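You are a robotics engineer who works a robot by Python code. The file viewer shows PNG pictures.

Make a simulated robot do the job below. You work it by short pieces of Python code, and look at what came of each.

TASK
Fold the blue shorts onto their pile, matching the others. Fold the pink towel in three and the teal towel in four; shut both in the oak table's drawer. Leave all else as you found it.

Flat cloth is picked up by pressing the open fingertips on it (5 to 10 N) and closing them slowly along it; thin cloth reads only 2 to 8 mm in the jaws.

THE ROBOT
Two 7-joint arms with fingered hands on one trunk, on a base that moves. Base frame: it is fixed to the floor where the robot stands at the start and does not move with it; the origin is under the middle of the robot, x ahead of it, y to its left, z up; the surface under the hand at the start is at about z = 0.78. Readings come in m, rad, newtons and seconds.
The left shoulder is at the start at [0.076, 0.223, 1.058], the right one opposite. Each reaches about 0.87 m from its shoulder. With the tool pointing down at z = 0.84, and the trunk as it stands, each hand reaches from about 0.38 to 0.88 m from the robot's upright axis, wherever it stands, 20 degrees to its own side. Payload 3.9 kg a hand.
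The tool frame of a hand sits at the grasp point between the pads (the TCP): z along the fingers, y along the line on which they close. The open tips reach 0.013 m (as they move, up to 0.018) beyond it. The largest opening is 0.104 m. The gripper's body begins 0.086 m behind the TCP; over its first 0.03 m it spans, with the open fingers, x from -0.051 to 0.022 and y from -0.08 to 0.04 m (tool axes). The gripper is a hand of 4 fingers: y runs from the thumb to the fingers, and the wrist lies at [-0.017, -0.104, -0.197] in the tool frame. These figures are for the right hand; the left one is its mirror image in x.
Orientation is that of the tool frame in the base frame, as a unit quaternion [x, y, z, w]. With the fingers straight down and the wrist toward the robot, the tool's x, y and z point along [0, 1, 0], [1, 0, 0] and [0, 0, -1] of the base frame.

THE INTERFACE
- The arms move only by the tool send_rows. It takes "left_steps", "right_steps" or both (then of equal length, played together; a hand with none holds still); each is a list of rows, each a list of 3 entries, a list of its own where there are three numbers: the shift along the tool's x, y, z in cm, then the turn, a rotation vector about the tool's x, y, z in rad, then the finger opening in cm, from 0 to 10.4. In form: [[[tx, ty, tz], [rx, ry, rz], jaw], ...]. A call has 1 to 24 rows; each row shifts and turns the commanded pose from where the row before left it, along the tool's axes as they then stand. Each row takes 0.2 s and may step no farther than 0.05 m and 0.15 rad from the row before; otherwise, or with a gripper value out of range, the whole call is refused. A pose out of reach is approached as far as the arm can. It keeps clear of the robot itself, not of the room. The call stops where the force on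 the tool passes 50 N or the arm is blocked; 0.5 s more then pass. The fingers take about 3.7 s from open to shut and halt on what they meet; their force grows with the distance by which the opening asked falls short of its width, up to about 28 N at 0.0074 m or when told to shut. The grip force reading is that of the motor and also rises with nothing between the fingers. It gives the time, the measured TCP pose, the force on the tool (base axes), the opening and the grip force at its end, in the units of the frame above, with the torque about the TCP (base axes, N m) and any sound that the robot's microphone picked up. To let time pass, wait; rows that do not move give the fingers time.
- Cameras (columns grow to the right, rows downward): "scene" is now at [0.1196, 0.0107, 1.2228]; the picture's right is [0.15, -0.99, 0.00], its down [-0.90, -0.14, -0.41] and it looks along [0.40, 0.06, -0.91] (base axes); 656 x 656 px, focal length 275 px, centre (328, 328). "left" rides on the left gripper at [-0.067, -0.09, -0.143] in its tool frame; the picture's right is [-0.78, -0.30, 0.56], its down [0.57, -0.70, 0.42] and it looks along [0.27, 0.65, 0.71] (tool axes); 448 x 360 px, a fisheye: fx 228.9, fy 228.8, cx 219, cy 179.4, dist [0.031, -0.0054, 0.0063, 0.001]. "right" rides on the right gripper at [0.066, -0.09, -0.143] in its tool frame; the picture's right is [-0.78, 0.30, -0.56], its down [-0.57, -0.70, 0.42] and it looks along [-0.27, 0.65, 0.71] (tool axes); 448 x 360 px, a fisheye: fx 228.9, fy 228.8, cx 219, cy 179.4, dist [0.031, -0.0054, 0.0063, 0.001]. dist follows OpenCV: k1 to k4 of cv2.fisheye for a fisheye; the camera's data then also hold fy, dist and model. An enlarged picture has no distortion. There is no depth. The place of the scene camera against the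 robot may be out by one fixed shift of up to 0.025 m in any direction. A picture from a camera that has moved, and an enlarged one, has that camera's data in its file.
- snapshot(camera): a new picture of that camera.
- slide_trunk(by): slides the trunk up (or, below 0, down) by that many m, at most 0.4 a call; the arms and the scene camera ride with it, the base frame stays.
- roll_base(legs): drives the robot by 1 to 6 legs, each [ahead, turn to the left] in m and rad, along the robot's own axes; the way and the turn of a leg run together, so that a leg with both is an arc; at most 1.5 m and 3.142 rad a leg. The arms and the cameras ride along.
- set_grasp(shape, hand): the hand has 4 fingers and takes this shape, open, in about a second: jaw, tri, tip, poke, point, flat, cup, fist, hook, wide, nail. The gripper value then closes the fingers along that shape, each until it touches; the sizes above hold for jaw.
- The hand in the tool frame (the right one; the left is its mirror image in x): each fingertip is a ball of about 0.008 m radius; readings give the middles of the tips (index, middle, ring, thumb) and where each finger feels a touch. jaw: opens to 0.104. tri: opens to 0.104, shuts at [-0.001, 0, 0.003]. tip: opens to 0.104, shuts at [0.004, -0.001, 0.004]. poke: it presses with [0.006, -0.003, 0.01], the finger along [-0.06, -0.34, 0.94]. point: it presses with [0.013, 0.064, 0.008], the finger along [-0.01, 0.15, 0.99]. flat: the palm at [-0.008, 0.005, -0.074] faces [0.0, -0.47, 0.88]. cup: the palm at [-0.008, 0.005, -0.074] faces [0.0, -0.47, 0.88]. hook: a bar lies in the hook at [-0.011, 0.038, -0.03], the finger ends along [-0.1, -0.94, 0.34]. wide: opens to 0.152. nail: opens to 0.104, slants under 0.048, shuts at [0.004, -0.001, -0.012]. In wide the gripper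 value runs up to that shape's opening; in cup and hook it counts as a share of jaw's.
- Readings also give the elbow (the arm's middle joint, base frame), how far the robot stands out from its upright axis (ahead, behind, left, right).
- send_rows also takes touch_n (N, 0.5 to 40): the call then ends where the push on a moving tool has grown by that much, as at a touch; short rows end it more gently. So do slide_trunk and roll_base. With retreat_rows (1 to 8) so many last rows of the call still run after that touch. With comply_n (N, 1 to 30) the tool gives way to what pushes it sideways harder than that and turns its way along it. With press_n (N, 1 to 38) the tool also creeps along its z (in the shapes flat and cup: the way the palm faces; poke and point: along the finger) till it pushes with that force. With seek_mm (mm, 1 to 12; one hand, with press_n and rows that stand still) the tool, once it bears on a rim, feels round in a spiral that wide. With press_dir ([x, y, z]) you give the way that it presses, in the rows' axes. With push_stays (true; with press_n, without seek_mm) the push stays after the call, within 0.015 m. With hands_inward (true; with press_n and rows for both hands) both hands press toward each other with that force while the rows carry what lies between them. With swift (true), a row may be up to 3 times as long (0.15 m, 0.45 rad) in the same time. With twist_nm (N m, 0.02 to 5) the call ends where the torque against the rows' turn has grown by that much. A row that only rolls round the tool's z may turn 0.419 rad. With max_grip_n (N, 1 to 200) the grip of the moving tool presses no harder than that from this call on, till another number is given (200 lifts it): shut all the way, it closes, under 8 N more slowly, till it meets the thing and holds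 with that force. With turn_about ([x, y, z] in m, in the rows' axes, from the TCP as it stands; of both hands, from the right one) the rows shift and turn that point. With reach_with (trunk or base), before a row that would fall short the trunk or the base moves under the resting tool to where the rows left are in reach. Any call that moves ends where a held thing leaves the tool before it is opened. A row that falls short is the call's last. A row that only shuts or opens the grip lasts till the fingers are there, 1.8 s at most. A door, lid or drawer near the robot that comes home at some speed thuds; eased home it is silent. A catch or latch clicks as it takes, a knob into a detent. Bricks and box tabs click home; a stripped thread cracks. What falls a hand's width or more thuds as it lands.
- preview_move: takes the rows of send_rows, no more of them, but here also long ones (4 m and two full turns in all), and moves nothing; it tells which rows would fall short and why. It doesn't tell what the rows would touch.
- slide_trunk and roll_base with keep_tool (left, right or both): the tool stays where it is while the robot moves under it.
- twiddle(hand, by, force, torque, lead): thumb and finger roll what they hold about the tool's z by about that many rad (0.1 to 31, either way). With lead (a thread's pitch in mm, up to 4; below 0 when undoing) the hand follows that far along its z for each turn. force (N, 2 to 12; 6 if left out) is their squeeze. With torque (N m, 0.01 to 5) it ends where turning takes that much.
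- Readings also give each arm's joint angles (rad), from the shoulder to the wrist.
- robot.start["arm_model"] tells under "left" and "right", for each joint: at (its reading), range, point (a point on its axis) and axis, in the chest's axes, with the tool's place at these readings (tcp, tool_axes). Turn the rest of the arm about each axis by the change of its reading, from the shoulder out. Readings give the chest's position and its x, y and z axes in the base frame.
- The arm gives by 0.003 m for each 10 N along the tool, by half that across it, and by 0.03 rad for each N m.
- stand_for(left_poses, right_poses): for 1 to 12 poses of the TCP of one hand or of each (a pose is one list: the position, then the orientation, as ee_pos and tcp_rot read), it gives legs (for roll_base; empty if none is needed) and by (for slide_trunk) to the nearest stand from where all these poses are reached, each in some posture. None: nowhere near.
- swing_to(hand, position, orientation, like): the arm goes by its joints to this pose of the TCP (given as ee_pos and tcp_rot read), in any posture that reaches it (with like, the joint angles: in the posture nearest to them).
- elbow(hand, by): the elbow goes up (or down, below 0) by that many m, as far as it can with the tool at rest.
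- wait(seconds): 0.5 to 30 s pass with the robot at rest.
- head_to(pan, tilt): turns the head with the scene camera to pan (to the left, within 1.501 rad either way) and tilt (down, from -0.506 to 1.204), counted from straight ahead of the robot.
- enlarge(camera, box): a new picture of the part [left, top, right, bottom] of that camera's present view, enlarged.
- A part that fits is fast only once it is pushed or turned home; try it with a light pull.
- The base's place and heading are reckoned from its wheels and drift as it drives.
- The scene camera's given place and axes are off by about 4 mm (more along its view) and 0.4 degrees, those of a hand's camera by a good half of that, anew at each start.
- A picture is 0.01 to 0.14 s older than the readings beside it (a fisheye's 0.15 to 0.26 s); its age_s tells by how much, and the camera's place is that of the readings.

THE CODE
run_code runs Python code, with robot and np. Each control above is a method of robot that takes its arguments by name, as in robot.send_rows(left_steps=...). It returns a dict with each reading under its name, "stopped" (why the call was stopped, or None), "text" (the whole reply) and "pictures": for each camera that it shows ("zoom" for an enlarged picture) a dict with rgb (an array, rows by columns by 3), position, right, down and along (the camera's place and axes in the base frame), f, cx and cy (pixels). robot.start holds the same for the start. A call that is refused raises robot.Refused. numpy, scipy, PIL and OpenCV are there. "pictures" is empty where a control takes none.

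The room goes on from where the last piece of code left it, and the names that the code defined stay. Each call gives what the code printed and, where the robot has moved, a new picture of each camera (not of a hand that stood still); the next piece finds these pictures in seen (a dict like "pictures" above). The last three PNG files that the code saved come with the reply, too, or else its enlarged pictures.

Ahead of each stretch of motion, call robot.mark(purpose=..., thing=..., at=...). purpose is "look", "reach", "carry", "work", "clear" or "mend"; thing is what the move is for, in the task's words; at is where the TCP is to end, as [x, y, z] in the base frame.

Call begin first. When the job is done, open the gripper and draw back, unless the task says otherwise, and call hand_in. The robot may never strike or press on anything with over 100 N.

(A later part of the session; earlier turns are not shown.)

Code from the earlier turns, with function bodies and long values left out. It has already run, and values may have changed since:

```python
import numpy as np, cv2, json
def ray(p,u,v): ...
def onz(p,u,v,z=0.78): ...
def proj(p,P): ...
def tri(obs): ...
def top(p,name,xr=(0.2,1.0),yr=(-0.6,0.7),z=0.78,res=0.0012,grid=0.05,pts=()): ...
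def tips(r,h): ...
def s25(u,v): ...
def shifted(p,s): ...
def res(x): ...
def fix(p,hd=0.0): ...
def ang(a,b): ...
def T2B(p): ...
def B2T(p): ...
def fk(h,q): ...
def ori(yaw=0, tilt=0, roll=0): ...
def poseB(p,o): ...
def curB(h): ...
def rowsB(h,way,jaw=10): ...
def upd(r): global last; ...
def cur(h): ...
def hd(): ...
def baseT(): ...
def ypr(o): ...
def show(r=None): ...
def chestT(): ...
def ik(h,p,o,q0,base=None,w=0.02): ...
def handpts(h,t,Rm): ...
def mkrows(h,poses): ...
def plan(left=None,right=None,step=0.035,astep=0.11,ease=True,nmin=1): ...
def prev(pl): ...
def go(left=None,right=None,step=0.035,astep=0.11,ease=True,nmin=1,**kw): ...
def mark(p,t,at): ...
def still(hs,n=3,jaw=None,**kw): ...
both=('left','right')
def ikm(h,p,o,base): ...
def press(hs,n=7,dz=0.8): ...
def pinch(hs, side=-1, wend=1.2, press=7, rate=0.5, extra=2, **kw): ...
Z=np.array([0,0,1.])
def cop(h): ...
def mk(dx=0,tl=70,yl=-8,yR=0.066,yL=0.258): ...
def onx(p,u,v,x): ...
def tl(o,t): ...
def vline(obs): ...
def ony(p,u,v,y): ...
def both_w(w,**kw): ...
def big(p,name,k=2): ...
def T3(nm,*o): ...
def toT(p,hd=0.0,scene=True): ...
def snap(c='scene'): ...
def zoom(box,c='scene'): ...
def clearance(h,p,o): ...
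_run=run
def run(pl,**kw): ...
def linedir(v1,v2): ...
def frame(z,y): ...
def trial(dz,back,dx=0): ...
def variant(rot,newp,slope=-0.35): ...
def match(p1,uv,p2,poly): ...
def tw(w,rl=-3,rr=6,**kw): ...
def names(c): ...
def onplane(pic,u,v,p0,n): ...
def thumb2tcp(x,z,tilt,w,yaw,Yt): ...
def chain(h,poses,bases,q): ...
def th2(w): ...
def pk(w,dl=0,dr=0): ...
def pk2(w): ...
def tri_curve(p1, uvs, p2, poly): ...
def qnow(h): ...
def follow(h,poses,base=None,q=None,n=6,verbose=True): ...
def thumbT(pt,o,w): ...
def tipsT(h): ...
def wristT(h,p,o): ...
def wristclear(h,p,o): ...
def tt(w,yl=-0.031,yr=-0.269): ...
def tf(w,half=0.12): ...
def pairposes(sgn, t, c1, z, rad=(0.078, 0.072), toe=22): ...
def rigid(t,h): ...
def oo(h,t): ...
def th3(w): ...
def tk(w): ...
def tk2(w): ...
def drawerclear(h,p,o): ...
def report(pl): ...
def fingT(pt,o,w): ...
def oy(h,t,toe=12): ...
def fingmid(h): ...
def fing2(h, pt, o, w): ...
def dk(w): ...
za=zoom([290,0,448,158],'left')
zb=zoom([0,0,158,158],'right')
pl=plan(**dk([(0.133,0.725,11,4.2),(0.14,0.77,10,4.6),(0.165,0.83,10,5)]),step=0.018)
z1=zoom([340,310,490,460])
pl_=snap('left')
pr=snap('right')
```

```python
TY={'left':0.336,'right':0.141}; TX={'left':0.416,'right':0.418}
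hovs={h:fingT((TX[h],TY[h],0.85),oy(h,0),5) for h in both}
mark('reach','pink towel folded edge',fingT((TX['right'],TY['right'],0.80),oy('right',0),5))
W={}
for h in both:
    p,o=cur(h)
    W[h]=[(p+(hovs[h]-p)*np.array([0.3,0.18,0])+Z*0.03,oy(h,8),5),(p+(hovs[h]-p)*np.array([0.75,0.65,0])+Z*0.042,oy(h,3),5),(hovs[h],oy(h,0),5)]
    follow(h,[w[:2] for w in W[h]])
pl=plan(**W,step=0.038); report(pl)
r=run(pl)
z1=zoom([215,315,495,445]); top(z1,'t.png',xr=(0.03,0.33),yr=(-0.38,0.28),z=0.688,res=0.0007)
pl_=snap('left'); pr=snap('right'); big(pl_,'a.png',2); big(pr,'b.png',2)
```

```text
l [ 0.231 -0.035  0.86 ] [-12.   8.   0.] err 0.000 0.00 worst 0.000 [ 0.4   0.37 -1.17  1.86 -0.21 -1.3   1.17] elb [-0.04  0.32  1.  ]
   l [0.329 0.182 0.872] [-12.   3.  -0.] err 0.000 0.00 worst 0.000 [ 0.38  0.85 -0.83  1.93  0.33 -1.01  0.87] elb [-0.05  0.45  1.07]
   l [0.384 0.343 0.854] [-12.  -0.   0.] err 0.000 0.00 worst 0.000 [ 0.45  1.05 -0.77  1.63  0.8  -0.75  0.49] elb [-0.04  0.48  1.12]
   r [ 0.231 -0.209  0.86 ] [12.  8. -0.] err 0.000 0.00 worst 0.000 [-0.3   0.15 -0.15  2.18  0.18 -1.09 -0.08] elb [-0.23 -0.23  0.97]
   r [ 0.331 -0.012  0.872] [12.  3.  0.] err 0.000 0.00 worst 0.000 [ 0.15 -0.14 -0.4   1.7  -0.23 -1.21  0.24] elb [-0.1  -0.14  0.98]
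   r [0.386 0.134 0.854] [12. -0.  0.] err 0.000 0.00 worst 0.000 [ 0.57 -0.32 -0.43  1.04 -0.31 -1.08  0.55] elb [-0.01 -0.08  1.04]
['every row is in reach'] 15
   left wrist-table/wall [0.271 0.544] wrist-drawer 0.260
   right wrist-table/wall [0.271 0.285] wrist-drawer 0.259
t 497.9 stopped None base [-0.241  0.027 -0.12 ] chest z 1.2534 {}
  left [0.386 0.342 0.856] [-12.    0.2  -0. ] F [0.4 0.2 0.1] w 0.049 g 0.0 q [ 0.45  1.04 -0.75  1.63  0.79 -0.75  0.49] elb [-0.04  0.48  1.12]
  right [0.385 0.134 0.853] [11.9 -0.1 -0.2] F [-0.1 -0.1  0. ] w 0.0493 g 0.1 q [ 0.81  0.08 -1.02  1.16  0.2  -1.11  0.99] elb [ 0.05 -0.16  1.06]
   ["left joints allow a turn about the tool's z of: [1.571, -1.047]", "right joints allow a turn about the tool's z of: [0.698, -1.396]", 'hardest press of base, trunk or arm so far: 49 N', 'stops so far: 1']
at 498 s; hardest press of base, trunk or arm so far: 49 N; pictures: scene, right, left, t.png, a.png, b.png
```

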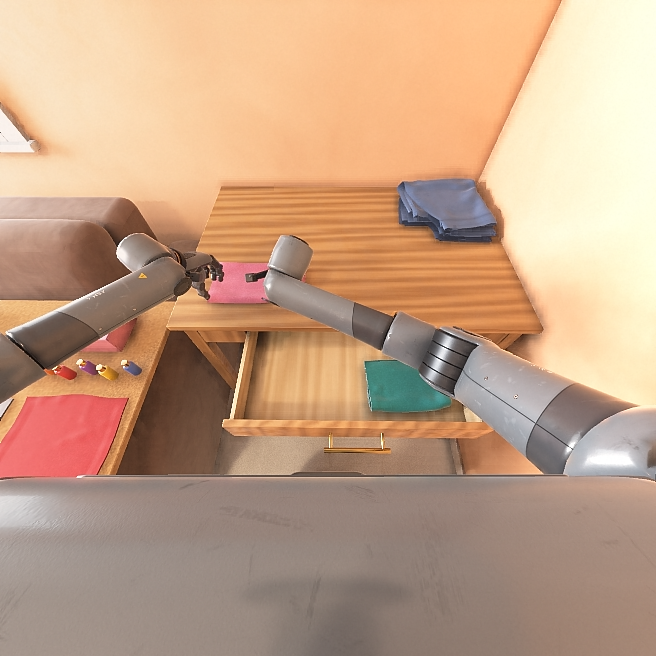

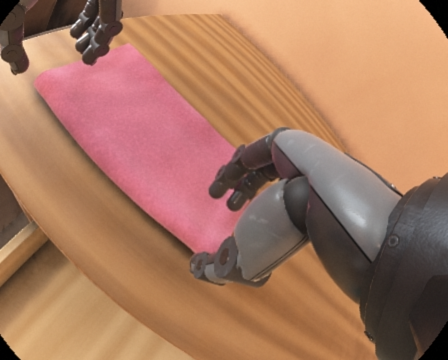

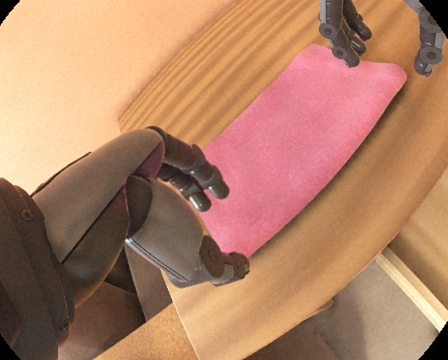

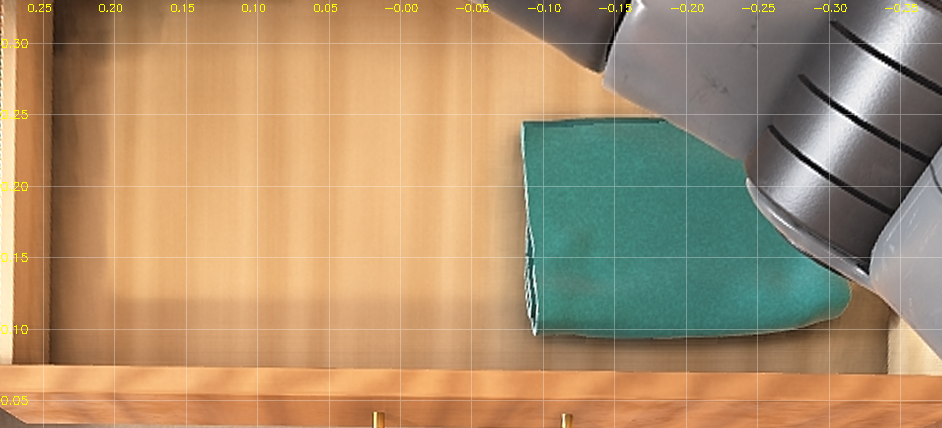

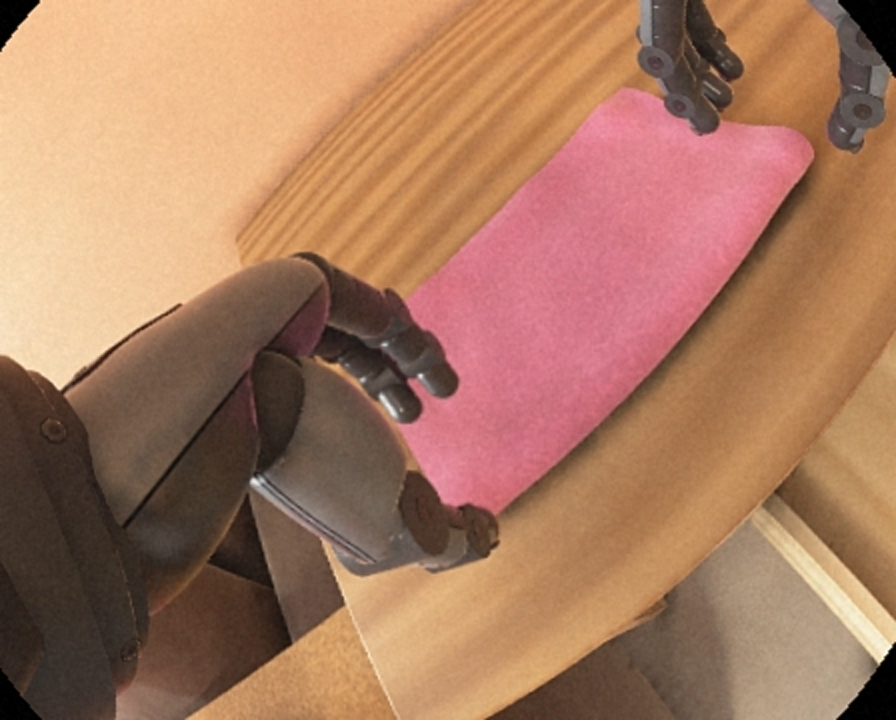

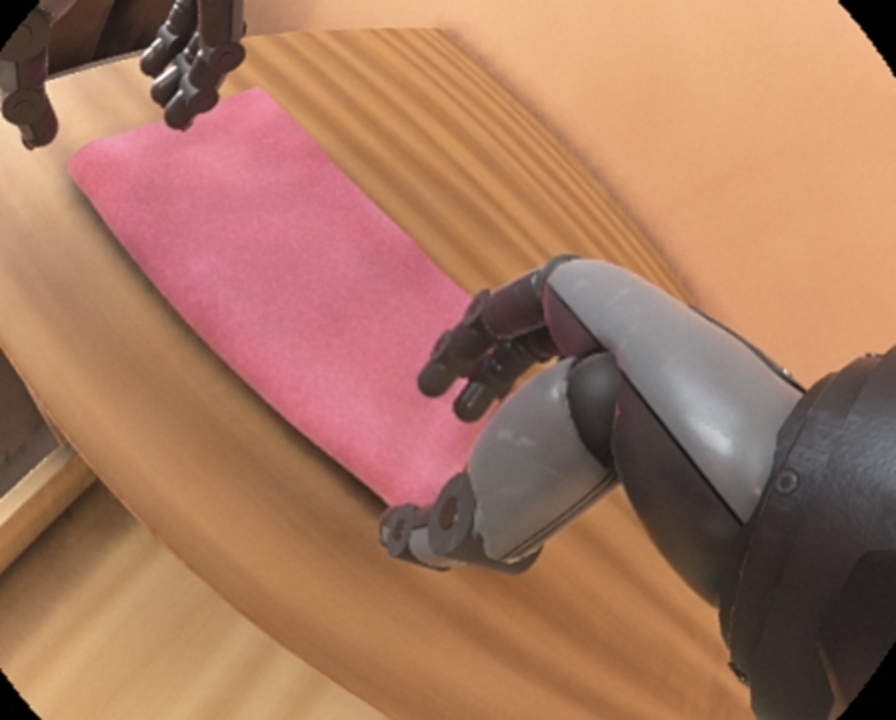

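```python
print([np.round(onz(pl_,u/2,v/2,0.792),3) for u,v in [(500,513),(640,380),(810,165)]])
print([np.round(onz(pr,u/2,v/2,0.792),3) for u,v in [(70,172),(230,365),(390,507)]])
ap=np.mean([onz(pl_,250,256.5,0.792)[0],onz(pr,195,253.5,0.792)[0]]); print(ap)
TX={'left':onz(pl_,250,256.5,0.792)[0]+0.036,'right':onz(pr,195,253.5,0.792)[0]+0.036}; print(TX)
r=go(**{h:[(fingT((TX[h],TY[h],0.809),oy(h,0),5),oy(h,0),5)] for h in both},step=0.012,quiet=True)
r=press(both,4)
for h in both: print(np.round(tipsT(h),3))
```

```text
[array([0.377, 0.354, 0.792]), array([0.376, 0.259, 0.792]), array([0.382, 0.094, 0.792])]
[array([0.38 , 0.37 , 0.792]), array([0.378, 0.222, 0.792]), array([0.383, 0.116, 0.792])]
0.3799830523456137
{'left': np.float64(0.4127921476460231), 'right': np.float64(0.4191739570452042)}
t 500.7 stopped None base [-0.241  0.027 -0.12 ] chest z 1.2533 {}
  left [0.38  0.343 0.805] [-12.5   0.2   0.3] F [-0.4  0.3  4.4] w 0.049 g 0.1 q [ 0.42  0.96 -0.79  1.52  0.74 -0.66  0.46] elb [-0.04  0.47  1.1 ]
  right [0.387 0.135 0.804] [12.   0.5  0.2] F [-0.5 -1.   4.7] w 0.049 g 0.2 q [ 0.78  0.03 -1.05  1.    0.16 -0.96  1.02] elb [ 0.05 -0.15  1.05]
   ["left joints allow a turn about the tool's z of: [1.396, -1.047]", "right joints allow a turn about the tool's z of: [0.524, -1.047]", 'hardest press of base, trunk or arm so far: 49 N', 'stops so far: 1']
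[[0.409 0.327 0.802]
 [0.415 0.346 0.802]
 [0.42  0.367 0.805]
 [0.348 0.35  0.802]]
[[0.416 0.15  0.801]
 [0.421 0.131 0.8  ]
 [0.426 0.11  0.804]
 [0.354 0.127 0.8  ]]
at 501 s; hardest press of base, trunk or arm so far: 49 N; pictures: scene, right, left
```

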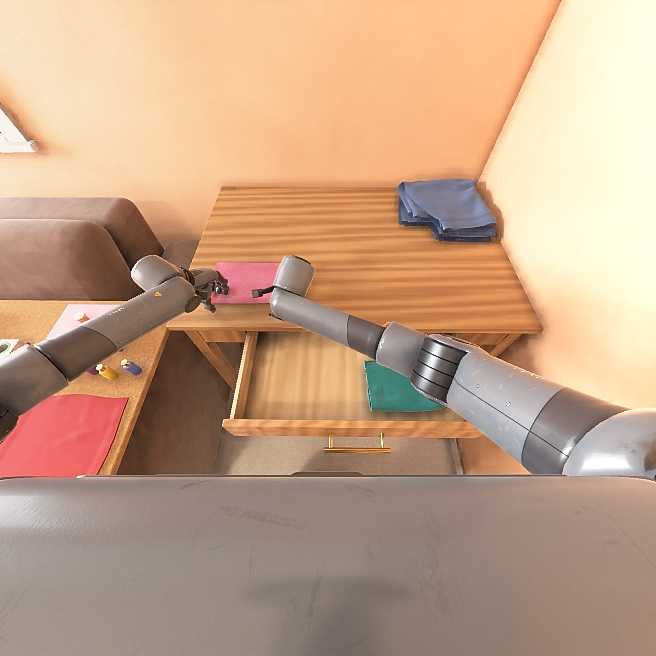

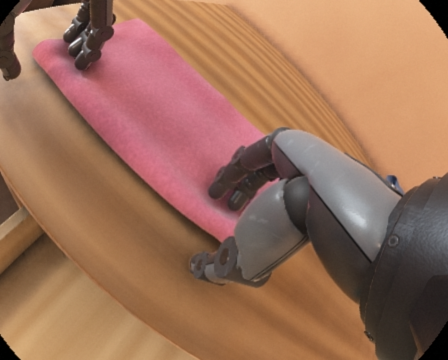

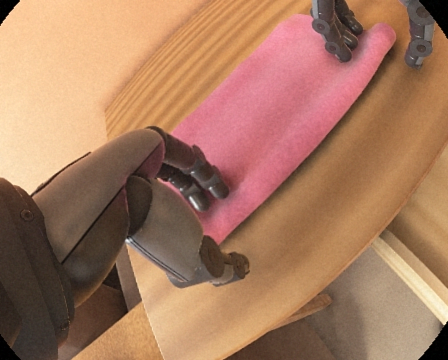

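```python
mark('carry','pink towel into the drawer',[0.13,-0.015,0.70])
W={}
for h in both:
    p,o=cur(h); f_=fingmid(h); dx=(0.303 if h=='left' else 0.306)-f_[0]
    W[h]=[(p+np.array([dx*0.35,-0.085,0]),o,5),(p+np.array([dx*0.72,-0.146,0]),o,5),(p+np.array([dx,-0.155,0]),o,5)]
pl=plan(**W,step=0.012); report(pl)
r=run(pl,press_n=4)
for h in both: print(np.round(tipsT(h),3))
z1=zoom([225,250,385,410]); big(z1,'s.png',1.2); top(z1,'t.png',xr=(0.2,0.5),yr=(-0.12,0.3),z=0.792,res=0.0005)
```

```text
['every row is in reach'] 18
   left wrist-table/wall [0.222 0.829] wrist-drawer 0.248
   right wrist-table/wall [0.22  0.543] wrist-drawer 0.272
t 505.0 stopped None base [-0.24   0.027 -0.12 ] chest z 1.2534 {}
  left [0.272 0.187 0.805] [-12.5   0.1   0.2] F [1.6 0.4 3.3] w 0.0502 g 0.0 q [ 0.18  0.79 -0.82  1.92  0.19 -0.96  0.84] elb [-0.1   0.44  1.04]
  right [ 0.276 -0.021  0.803] [12.1  0.6 -0. ] F [1.6 0.4 5.2] w 0.0493 g 0.1 q [ 0.31  0.53 -0.96  1.8   0.03 -1.09  0.96] elb [-0.06 -0.31  1.01]
   ["left joints allow a turn about the tool's z of: [3.84, -1.047]", "right joints allow a turn about the tool's z of: [1.222, -3.84]", 'hardest press of base, trunk or arm so far: 49 N', 'stops so far: 1']
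[[0.302 0.17  0.802]
 [0.307 0.19  0.802]
 [0.312 0.212 0.805]
 [0.238 0.195 0.802]]
[[ 0.305 -0.005  0.8  ]
 [ 0.311 -0.024  0.8  ]
 [ 0.315 -0.045  0.804]
 [ 0.243 -0.028  0.799]]
at 505 s; hardest press of base, trunk or arm so far: 49 N; pictures: scene, right, left, s.png, t.png
```

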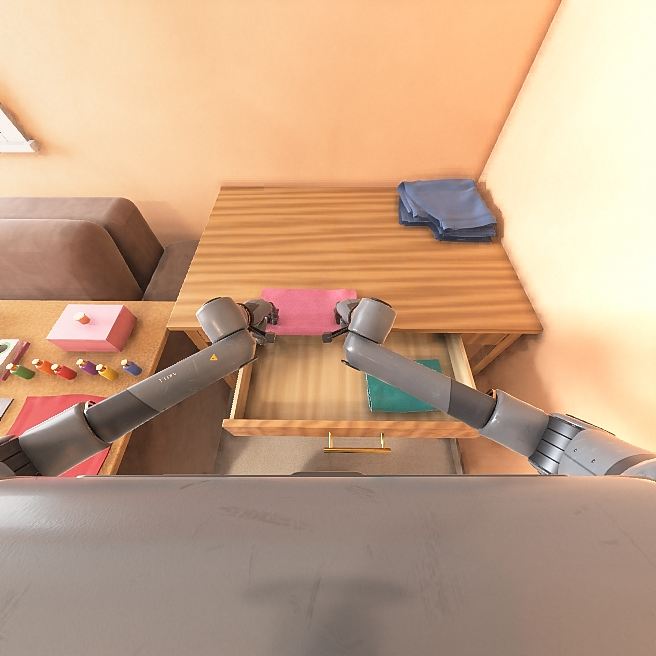

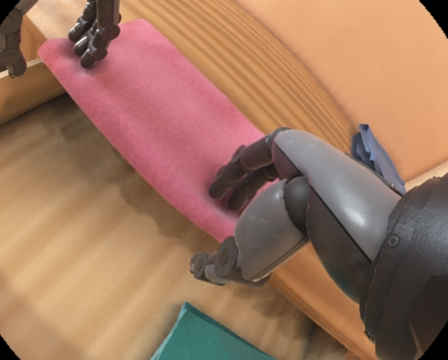

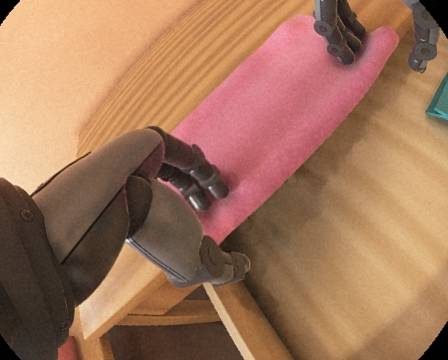

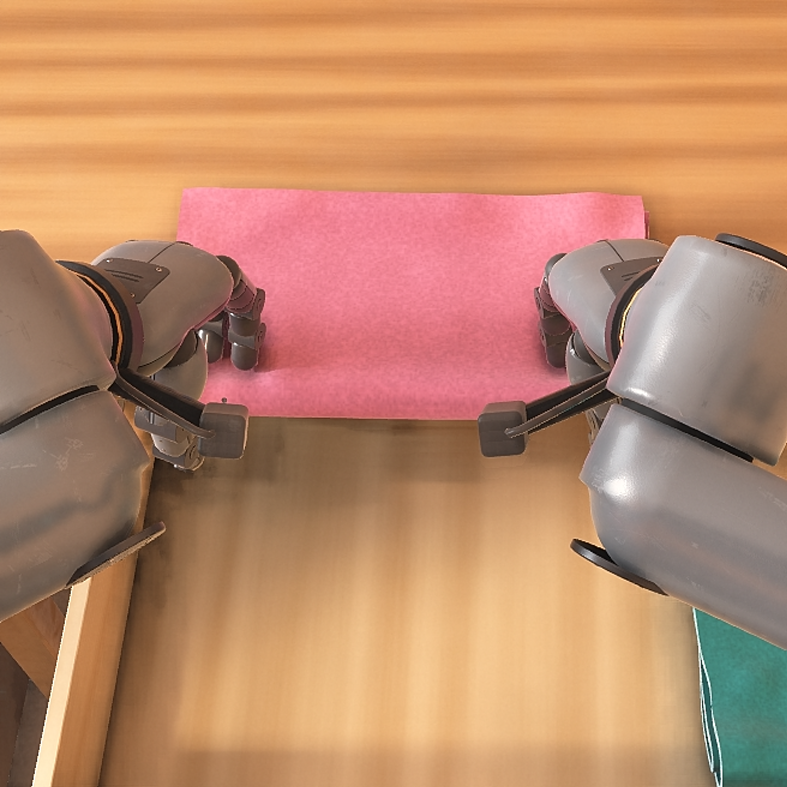

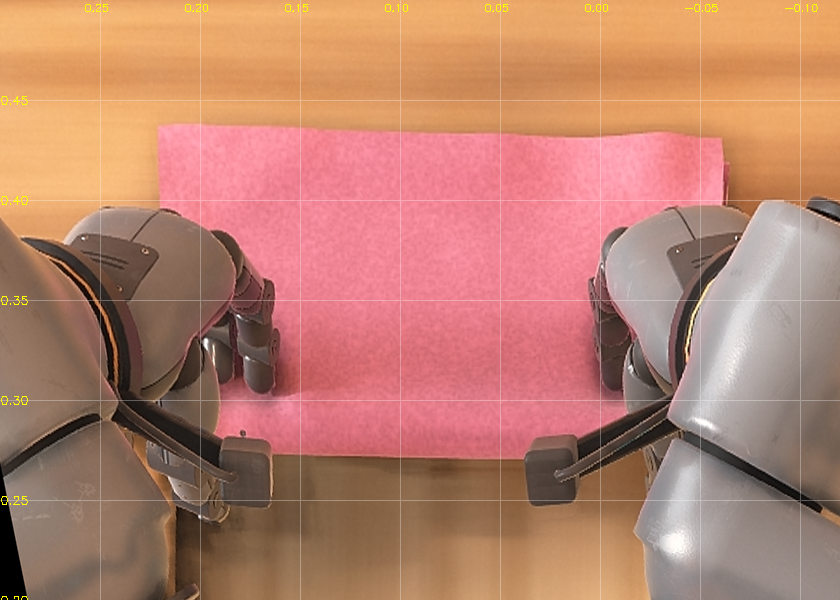

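```python
FP={h:fingmid(h) for h in both}
W={h:[(fing2(h,(FP[h][0]+(0.297-FP[h][0])*s_,FP[h][1],FP[h][2]+0.0003*s_),oy(h,42*s_),5),oy(h,42*s_),5) for s_ in [0.25,0.5,0.75,1]] for h in both}
pl=plan(**W,step=0.006,astep=0.07); report(pl)
r=_run(pl)
assert r['stopped'] is None and 'leant' not in r['text']
FP={h:fingmid(h) for h in both}; print(FP)
za=zoom([320,10,448,138],'left'); big(za,'c.png',1.5)
W={h:[(fing2(h,FP[h]+np.array([0.002,0,0.0008]),oy(h,42),0.6),oy(h,42),0.6)] for h in both}
pl=plan(**W,step=0.0024,ease=False)
r=_run(pl,quiet=True)
r=still(both,4,0); show()
za=zoom([320,10,448,138],'left'); big(za,'a.png',1.5)
zb=zoom([0,10,128,138],'right'); big(zb,'b.png',1.5)
```

```text
['every row is in reach'] 12
   left wrist-table/wall [0.235 0.83 ] wrist-drawer 0.106
   right wrist-table/wall [0.234 0.524] wrist-drawer 0.105
t 508.6 stopped None base [-0.241  0.027 -0.12 ] chest z 1.2533 {}
  left [0.269 0.185 0.782] [-11.9  41.9   0. ] F [ 0.6 -0.   1.9] w 0.0498 g 0.3 q [-0.09  0.71 -0.71  1.52 -1.8  -0.48  2.46] elb [-0.17  0.43  1.02]
  right [ 0.268 -0.019  0.78 ] [11.7 41.8  0.5] F [0.1 0.1 2.9] w 0.0497 g 0.0 q [-0.    0.48 -0.87  1.45 -1.61 -0.59  2.15] elb [-0.15 -0.31  0.99]
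   ["left joints allow a turn about the tool's z of: [2.443, -1.396]", "right joints allow a turn about the tool's z of: [1.222, -2.443]", 'hardest press of base, trunk or arm so far: 49 N', 'stops so far: 1']
{'left': array([0.29562461, 0.18002871, 0.80160951]), 'right': array([ 0.29415298, -0.01488114,  0.79939958])}
t 512.5 stopped None base [-0.241  0.027 -0.12 ] chest z 1.2533 {}
  left [0.286 0.182 0.798] [-12.2  41.8   0.2] F [ 0.6 -0.8  2.1] w 0.0047 g 27.3 q [-0.07  0.69 -0.68  1.54 -1.74 -0.43  2.39] elb [-0.17  0.42  1.02]
  right [ 0.285 -0.015  0.796] [12.3 41.7 -0.2] F [-1.2  0.6  3.7] w 0.0094 g 27.4 q [ 0.02  0.46 -0.84  1.47 -1.54 -0.56  2.05] elb [-0.15 -0.3   0.98]
   ["left joints allow a turn about the tool's z of: [2.443, -1.396]", "right joints allow a turn about the tool's z of: [1.222, -2.443]", 'hardest press of base, trunk or arm so far: 49 N', 'stops so far: 1']
at 513 s; hardest press of base, trunk or arm so far: 49 N; pictures: scene, right, left, c.png, a.png, b.png
```

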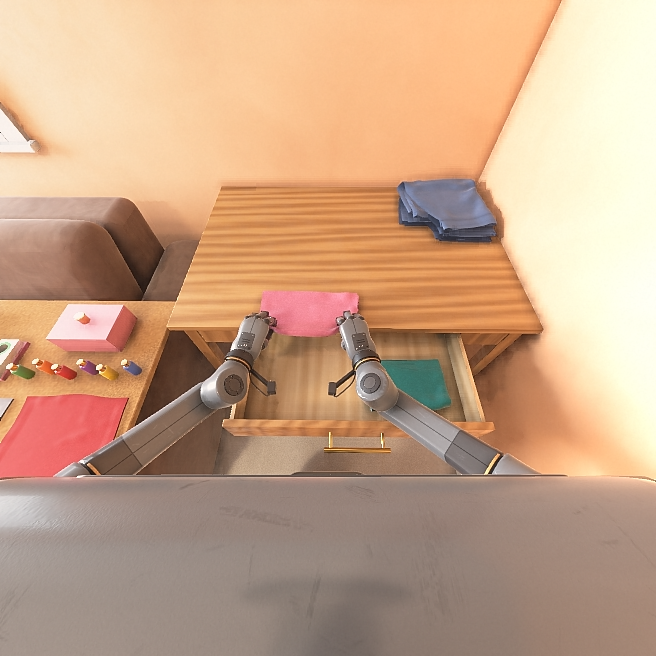

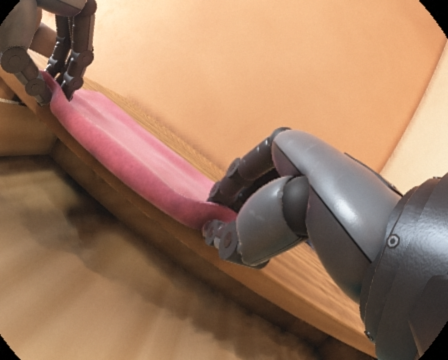

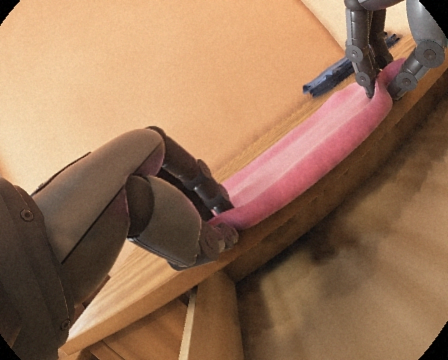

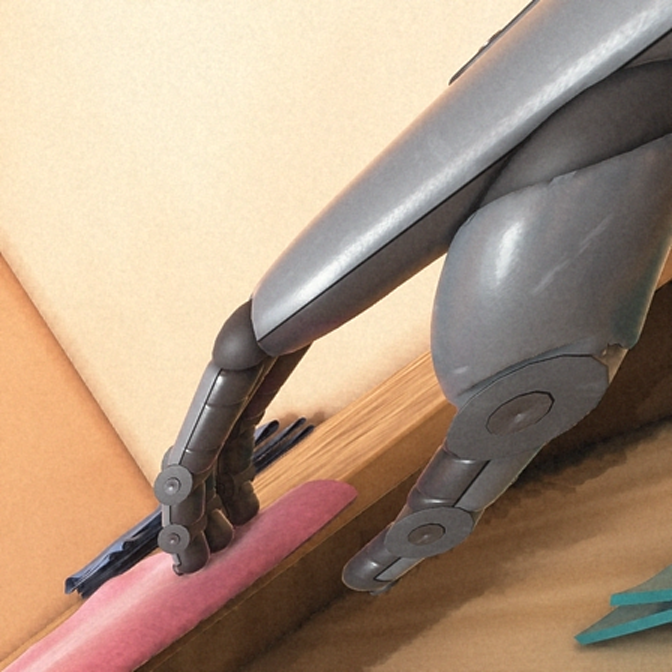

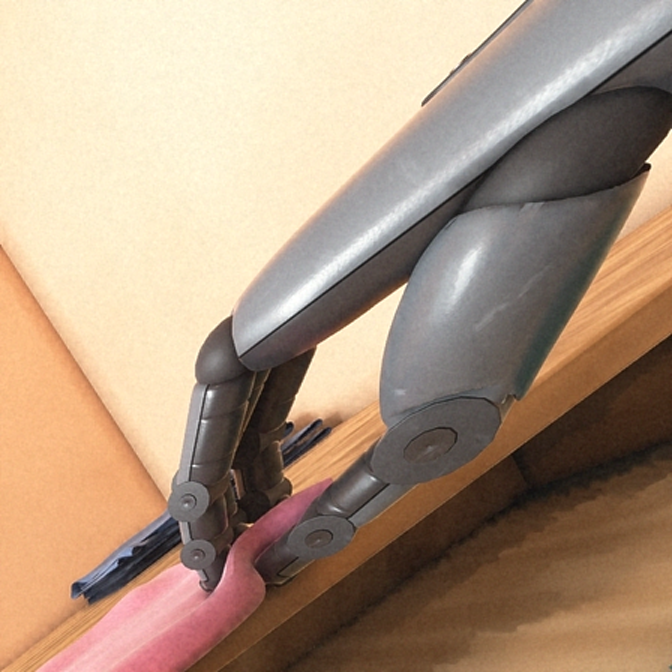

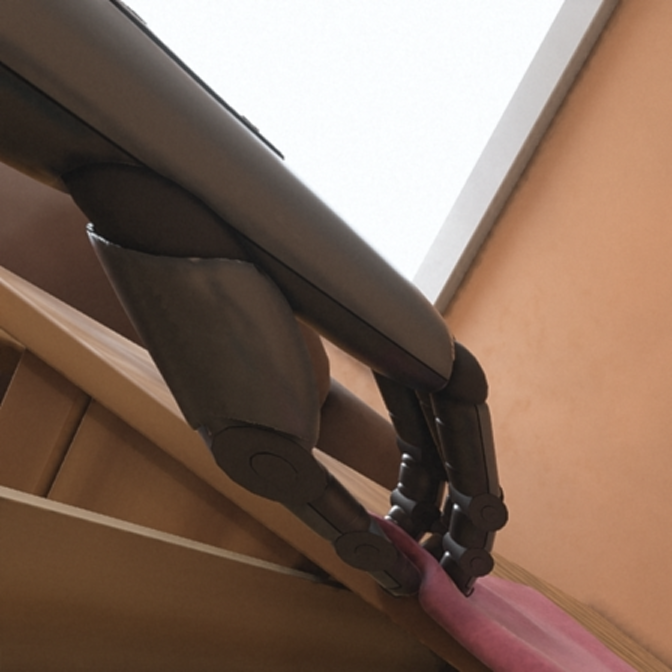

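```python
GY={'left':cur('left')[0][1]+0.002,'right':cur('right')[0][1]+0.001}
pl=plan(**dk([(0.256,0.799,41,0),(0.228,0.778,36,0),(0.20,0.758,30,0),(0.172,0.750,27,0)]),step=0.01); report(pl)
r=_run(pl)
z1=zoom([225,290,385,450]); big(z1,'s.png',1.2)
pl_=snap('left'); pr=snap('right'); big(pl_,'a.png',2); big(pr,'b.png',2)
```

```text
['every row is in reach'] 14
   left wrist-table/wall [0.231 0.841] wrist-drawer 0.122
   right wrist-table/wall [0.231 0.528] wrist-drawer 0.122
t 515.8 stopped None base [-0.241  0.027 -0.12 ] chest z 1.253 {}
  left [0.172 0.182 0.749] [-11.7  26.9  -0.7] F [ 0.5 -0.4 -0.5] w 0.0042 g 28.4 q [-0.38  0.65 -0.64  1.72 -1.43 -0.34  1.92] elb [-0.26  0.41  1.02]
  right [ 0.173 -0.014  0.749] [11.9 27.  -0.3] F [-0.4  0.5  0. ] w 0.007 g 28.3 q [-0.25  0.45 -0.88  1.66 -1.27 -0.58  1.65] elb [-0.23 -0.3   0.99]
   ["left joints allow a turn about the tool's z of: [2.269, -1.396]", "right joints allow a turn about the tool's z of: [1.047, -4.014]", 'hardest press of base, trunk or arm so far: 49 N', 'stops so far: 1']
at 516 s; hardest press of base, trunk or arm so far: 49 N; pictures: scene, right, left, s.png, a.png, b.png
```

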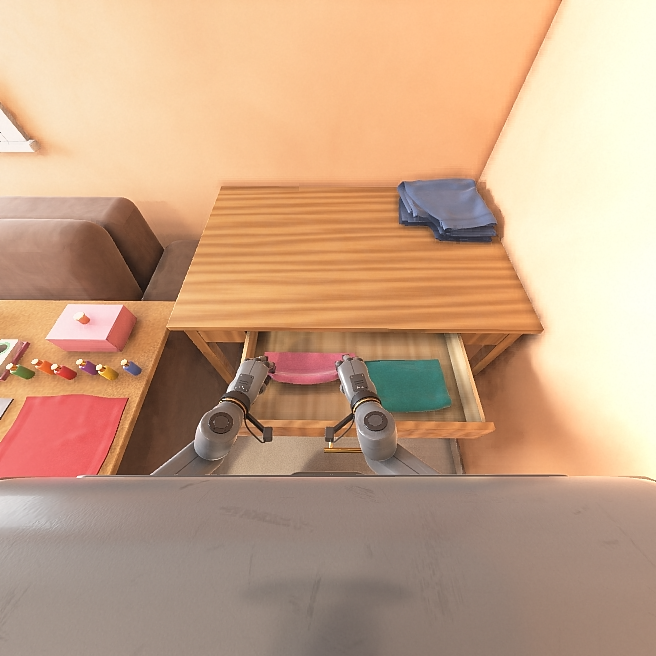

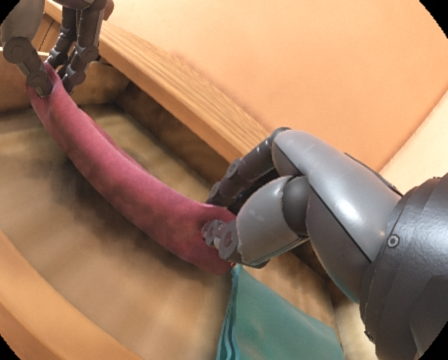

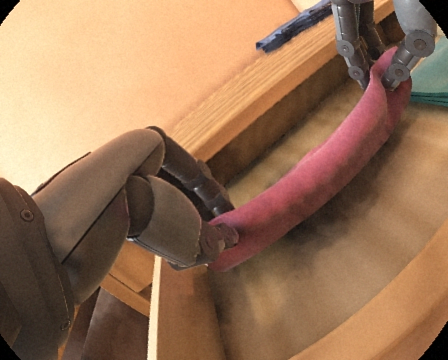

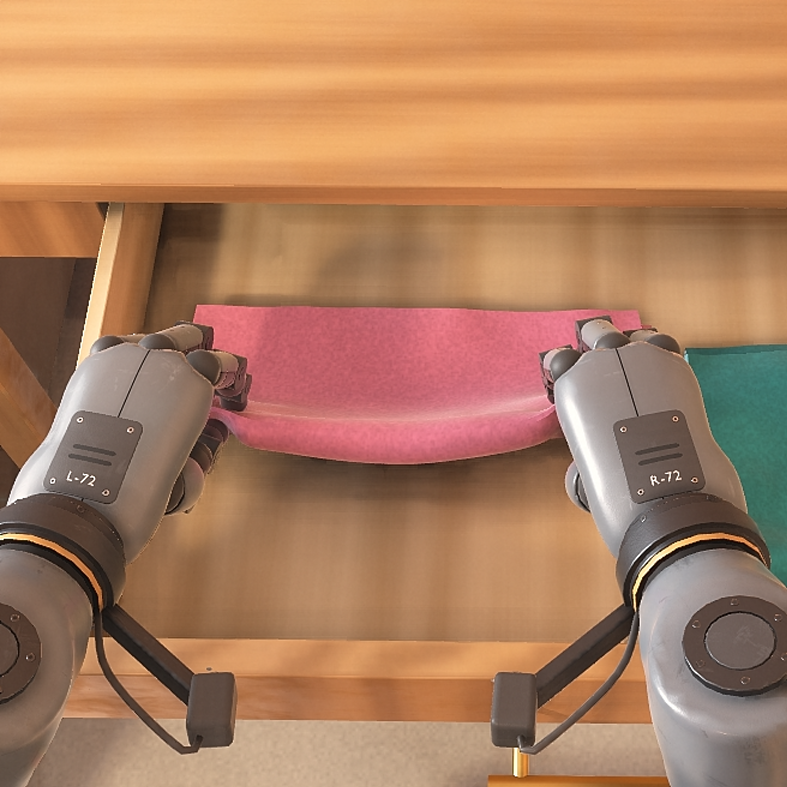

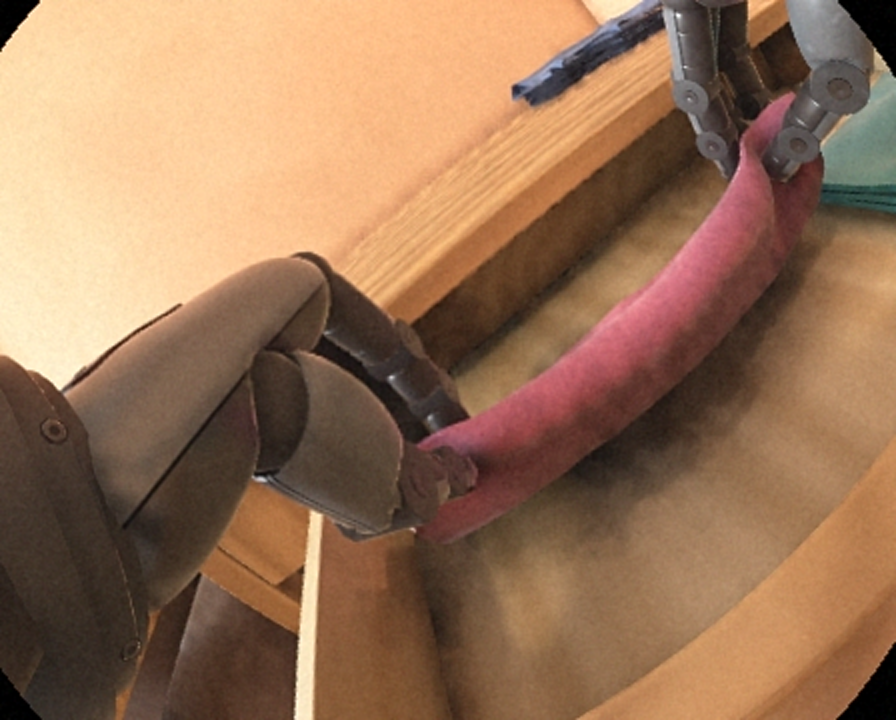

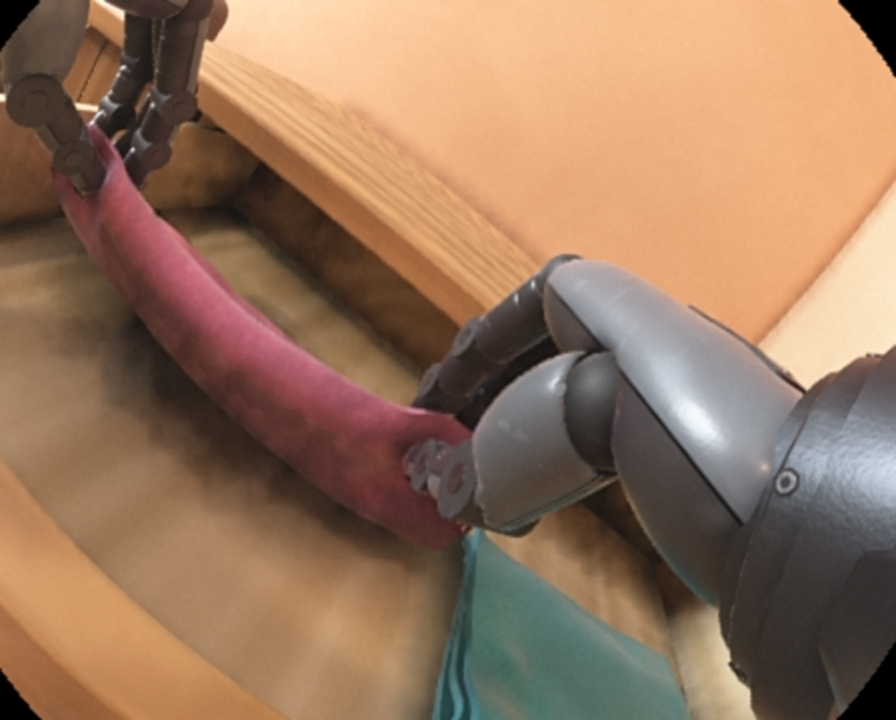

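```python
print([np.round(onz(z1,u/1.2,v/1.2,0.69),3) for u,v in [(197,305),(420,307),(638,311)]])
pl=plan(**dk([(0.152,0.732,22,0),(0.141,0.714,17,0),(0.135,0.701,14,0)]),step=0.008); report(pl)
r=_run(pl)
assert r['stopped'] is None
mark('clear','pink towel',[0.16,-0.015,0.83])
pl=plan(**dk([(0.140,0.703,12,3.8)]),step=0.0008,ease=False)
r=_run(pl,quiet=True)
pl=plan(**dk([(0.140,0.725,11,4.2),(0.146,0.77,10,4.6),(0.165,0.83,10,4.6)]),step=0.018); report(pl)
r=_run(pl)
z1=zoom([215,315,495,445]); big(z1,'s.png',1.5)
pl_=snap('left'); pr=snap('right'); big(pl_,'a.png',2); big(pr,'b.png',2)
```

```text
[array([0.273, 0.212, 0.69 ]), array([0.272, 0.075, 0.69 ]), array([ 0.269, -0.058,  0.69 ])]
['every row is in reach'] 9
   left wrist-table/wall [0.309 0.834] wrist-drawer 0.121
   right wrist-table/wall [0.309 0.536] wrist-drawer 0.121
t 518.2 stopped None base [-0.241  0.027 -0.12 ] chest z 1.253 {}
  left [0.135 0.184 0.701] [-12.1  14.5   0.1] F [ 0.7 -0.3  0. ] w 0.004 g 27.7 q [-0.34  0.68 -0.78  1.73 -0.94 -0.45  1.5 ] elb [-0.25  0.41  1.02]
  right [ 0.134 -0.015  0.7  ] [11.9 13.8  0.2] F [-0.   0.6  0.1] w 0.0067 g 28.2 q [-0.26  0.43 -0.93  1.65 -0.93 -0.64  1.36] elb [-0.23 -0.29  0.99]
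   ["left joints allow a turn about the tool's z of: [5.76, -1.222]", "right joints allow a turn about the tool's z of: [1.047, -4.189]", 'hardest press of base, trunk or arm so far: 49 N', 'stops so far: 1']
['every row is in reach'] 9
   left wrist-table/wall [0.302 0.832] wrist-drawer 0.133
   right wrist-table/wall [0.303 0.542] wrist-drawer 0.133
t 522.8 stopped None base [-0.241  0.027 -0.12 ] chest z 1.2534 {}
  left [0.165 0.183 0.831] [-12.1   9.9  -0. ] F [ 0.5 -0.   0. ] w 0.0438 g 0.0 q [-0.17  0.97 -0.86  2.22 -0.32 -0.84  1.16] elb [-0.2   0.48  1.07]
  right [ 0.166 -0.014  0.83 ] [11.9 10.   0. ] F [-0.4  0.3 -0.2] w 0.0444 g 0.1 q [-0.16  0.49 -0.94  2.09 -0.47 -1.04  0.94] elb [-0.2  -0.31  0.99]
   ["left joints allow a turn about the tool's z of: [1.571, -1.047]", "right joints allow a turn about the tool's z of: [1.047, -5.76]", 'hardest press of base, trunk or arm so far: 49 N', 'stops so far: 1']
at 523 s; hardest press of base, trunk or arm so far: 49 N; pictures: scene, right, left, s.png, a.png, b.png
```

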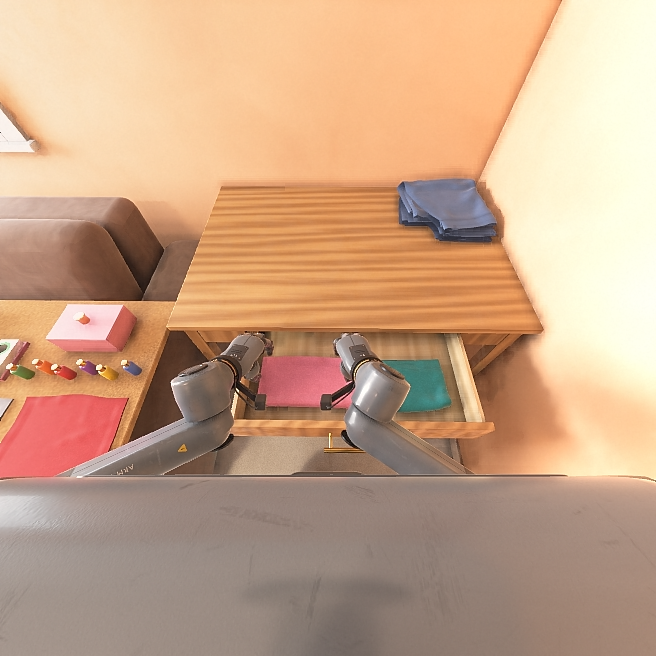

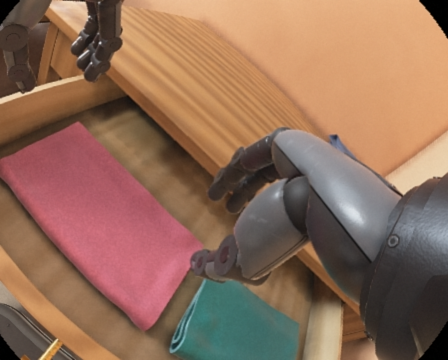

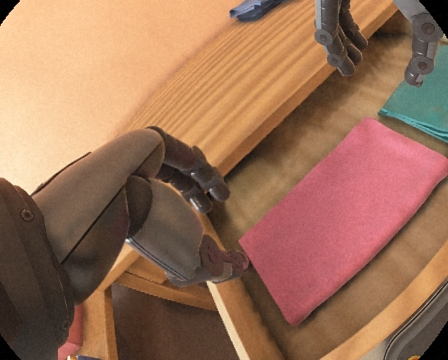

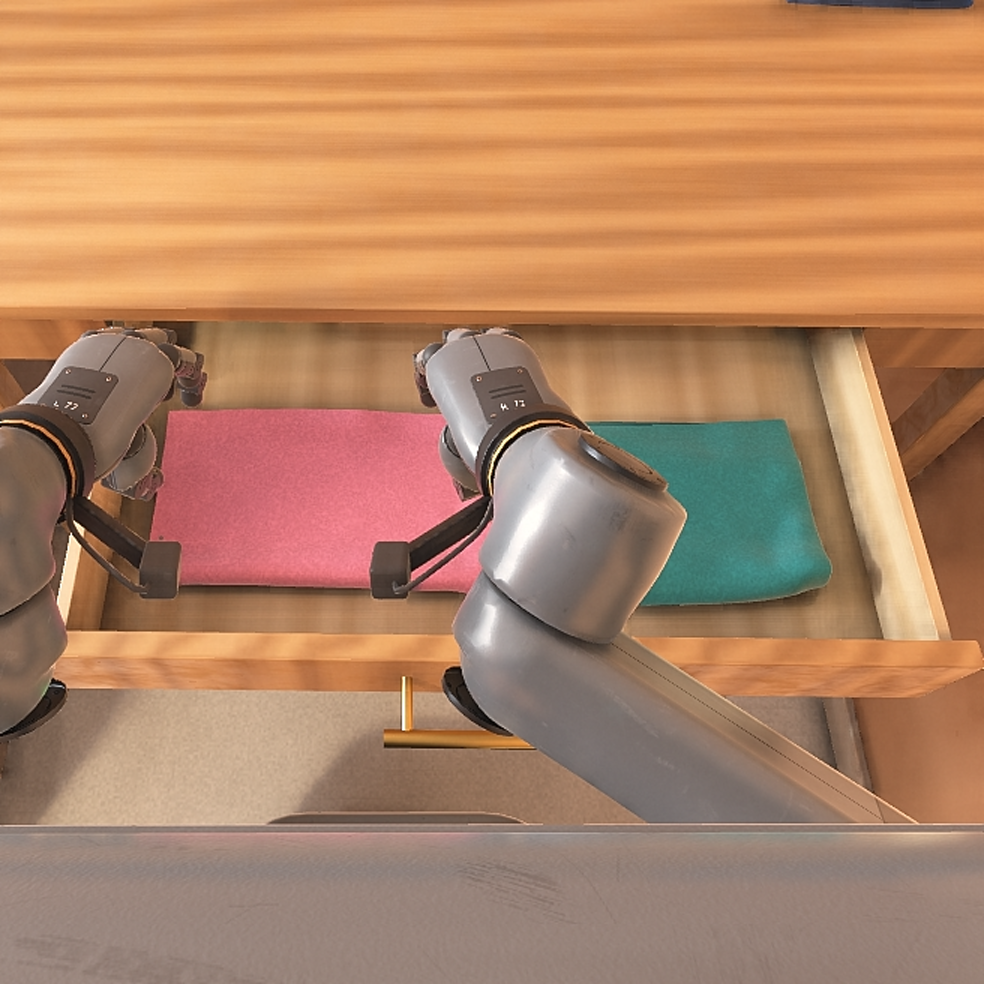

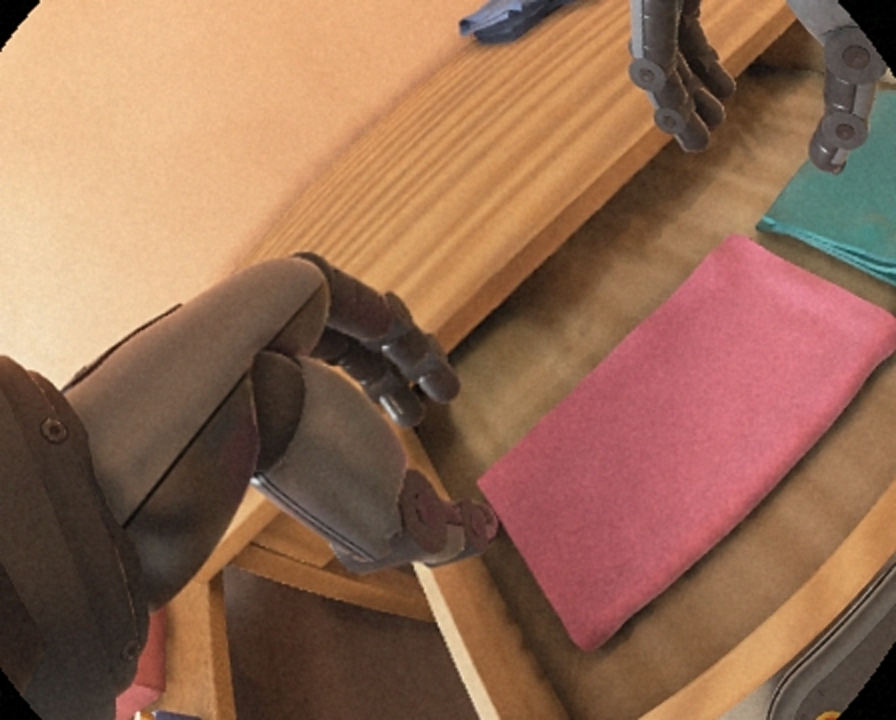

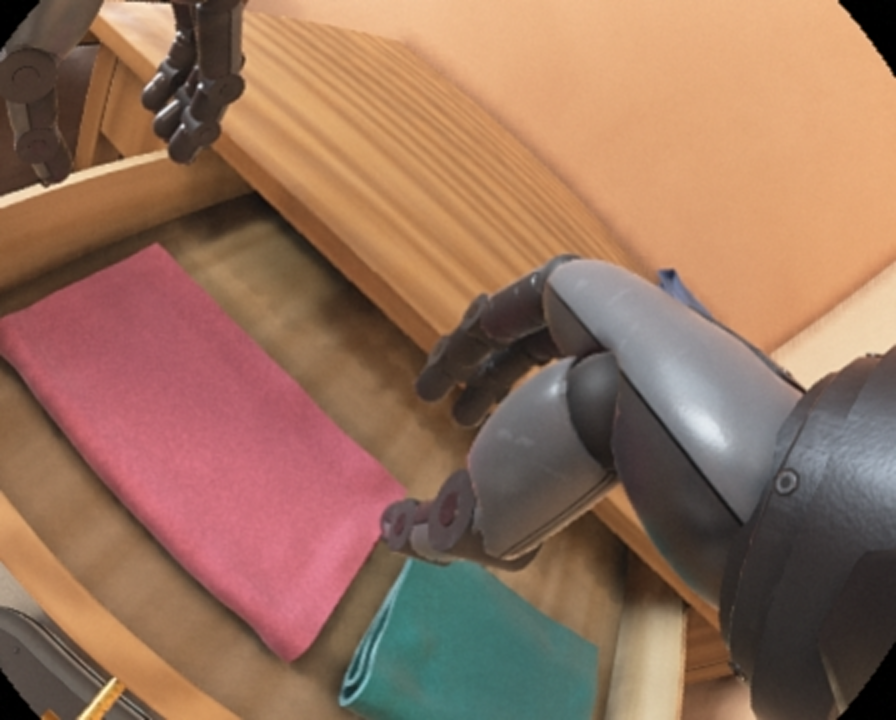

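```python
za=zoom([340,50,448,158],'left'); big(za,'a.png',1.6)
zb=zoom([130,250,240,360],'right'); big(zb,'b.png',1.6)
zc=zoom([215,215,335,335],'left'); big(zc,'c.png',1.6)
Rw=[((0.13,-0.05,0.845),ori(18,30,0),4.4),((0.05,-0.075,0.84),ori(22,52,0),4.2),((-0.027,-0.06,0.816),ori(20,70,0),4.0)]
Lw=[((0.18,0.2,0.88),ori(-12,14,0),4.6),((0.20,0.22,0.93),ori(-12,18,0),4.6),((0.22,0.24,0.975),ori(-12,22,0),4.6)]
follow('right',[w[:2] for w in Rw],n=10); follow('left',[w[:2] for w in Lw])
pl=plan(left=Lw,right=Rw,step=0.03,astep=0.09); report(pl)
```

```text
r [ 0.13  -0.05   0.845] [18. 30.  0.] err 0.000 0.00 worst 0.000 [-0.51  0.63 -0.75  2.08 -1.17 -0.44  1.42] elb [-0.3  -0.34  1.04]
   r [ 0.05  -0.075  0.84 ] [22. 52.  0.] err 0.000 0.00 worst 0.000 [-0.44  0.98 -0.93  1.91 -2.13 -0.88  2.55] elb [-0.26 -0.42  1.09]
   r [-0.027 -0.06   0.816] [20. 70. -0.] err 0.000 0.00 worst 0.000 [-0.44  0.76 -1.05  1.53 -2.45 -1.38  2.69] elb [-0.28 -0.37  1.05]
   l [0.18 0.2  0.88] [-12.  14.   0.] err 0.000 0.00 worst 0.000 [-0.2   1.07 -0.75  2.33 -0.29 -0.83  1.18] elb [-0.2  0.5  1.1]
   l [0.2  0.22 0.93] [-12.  18.   0.] err 0.000 0.00 worst 0.000 [-0.23  1.18 -0.62  2.41 -0.22 -0.79  1.2 ] elb [-0.2   0.51  1.13]
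   l [0.22  0.24  0.975] [-12.  22.  -0.] err 0.000 0.00 worst 0.000 [-0.28  1.27 -0.45  2.45 -0.15 -0.73  1.24] elb [-0.2   0.52  1.16]
['every row is in reach'] 13
   left wrist-table/wall [0.344 0.833] wrist-drawer 0.258
   right wrist-table/wall [0.345 0.43 ] wrist-drawer 0.215
at 523 s; hardest press of base, trunk or arm so far: 49 N; pictures: scene, a.png, b.png, c.png
```

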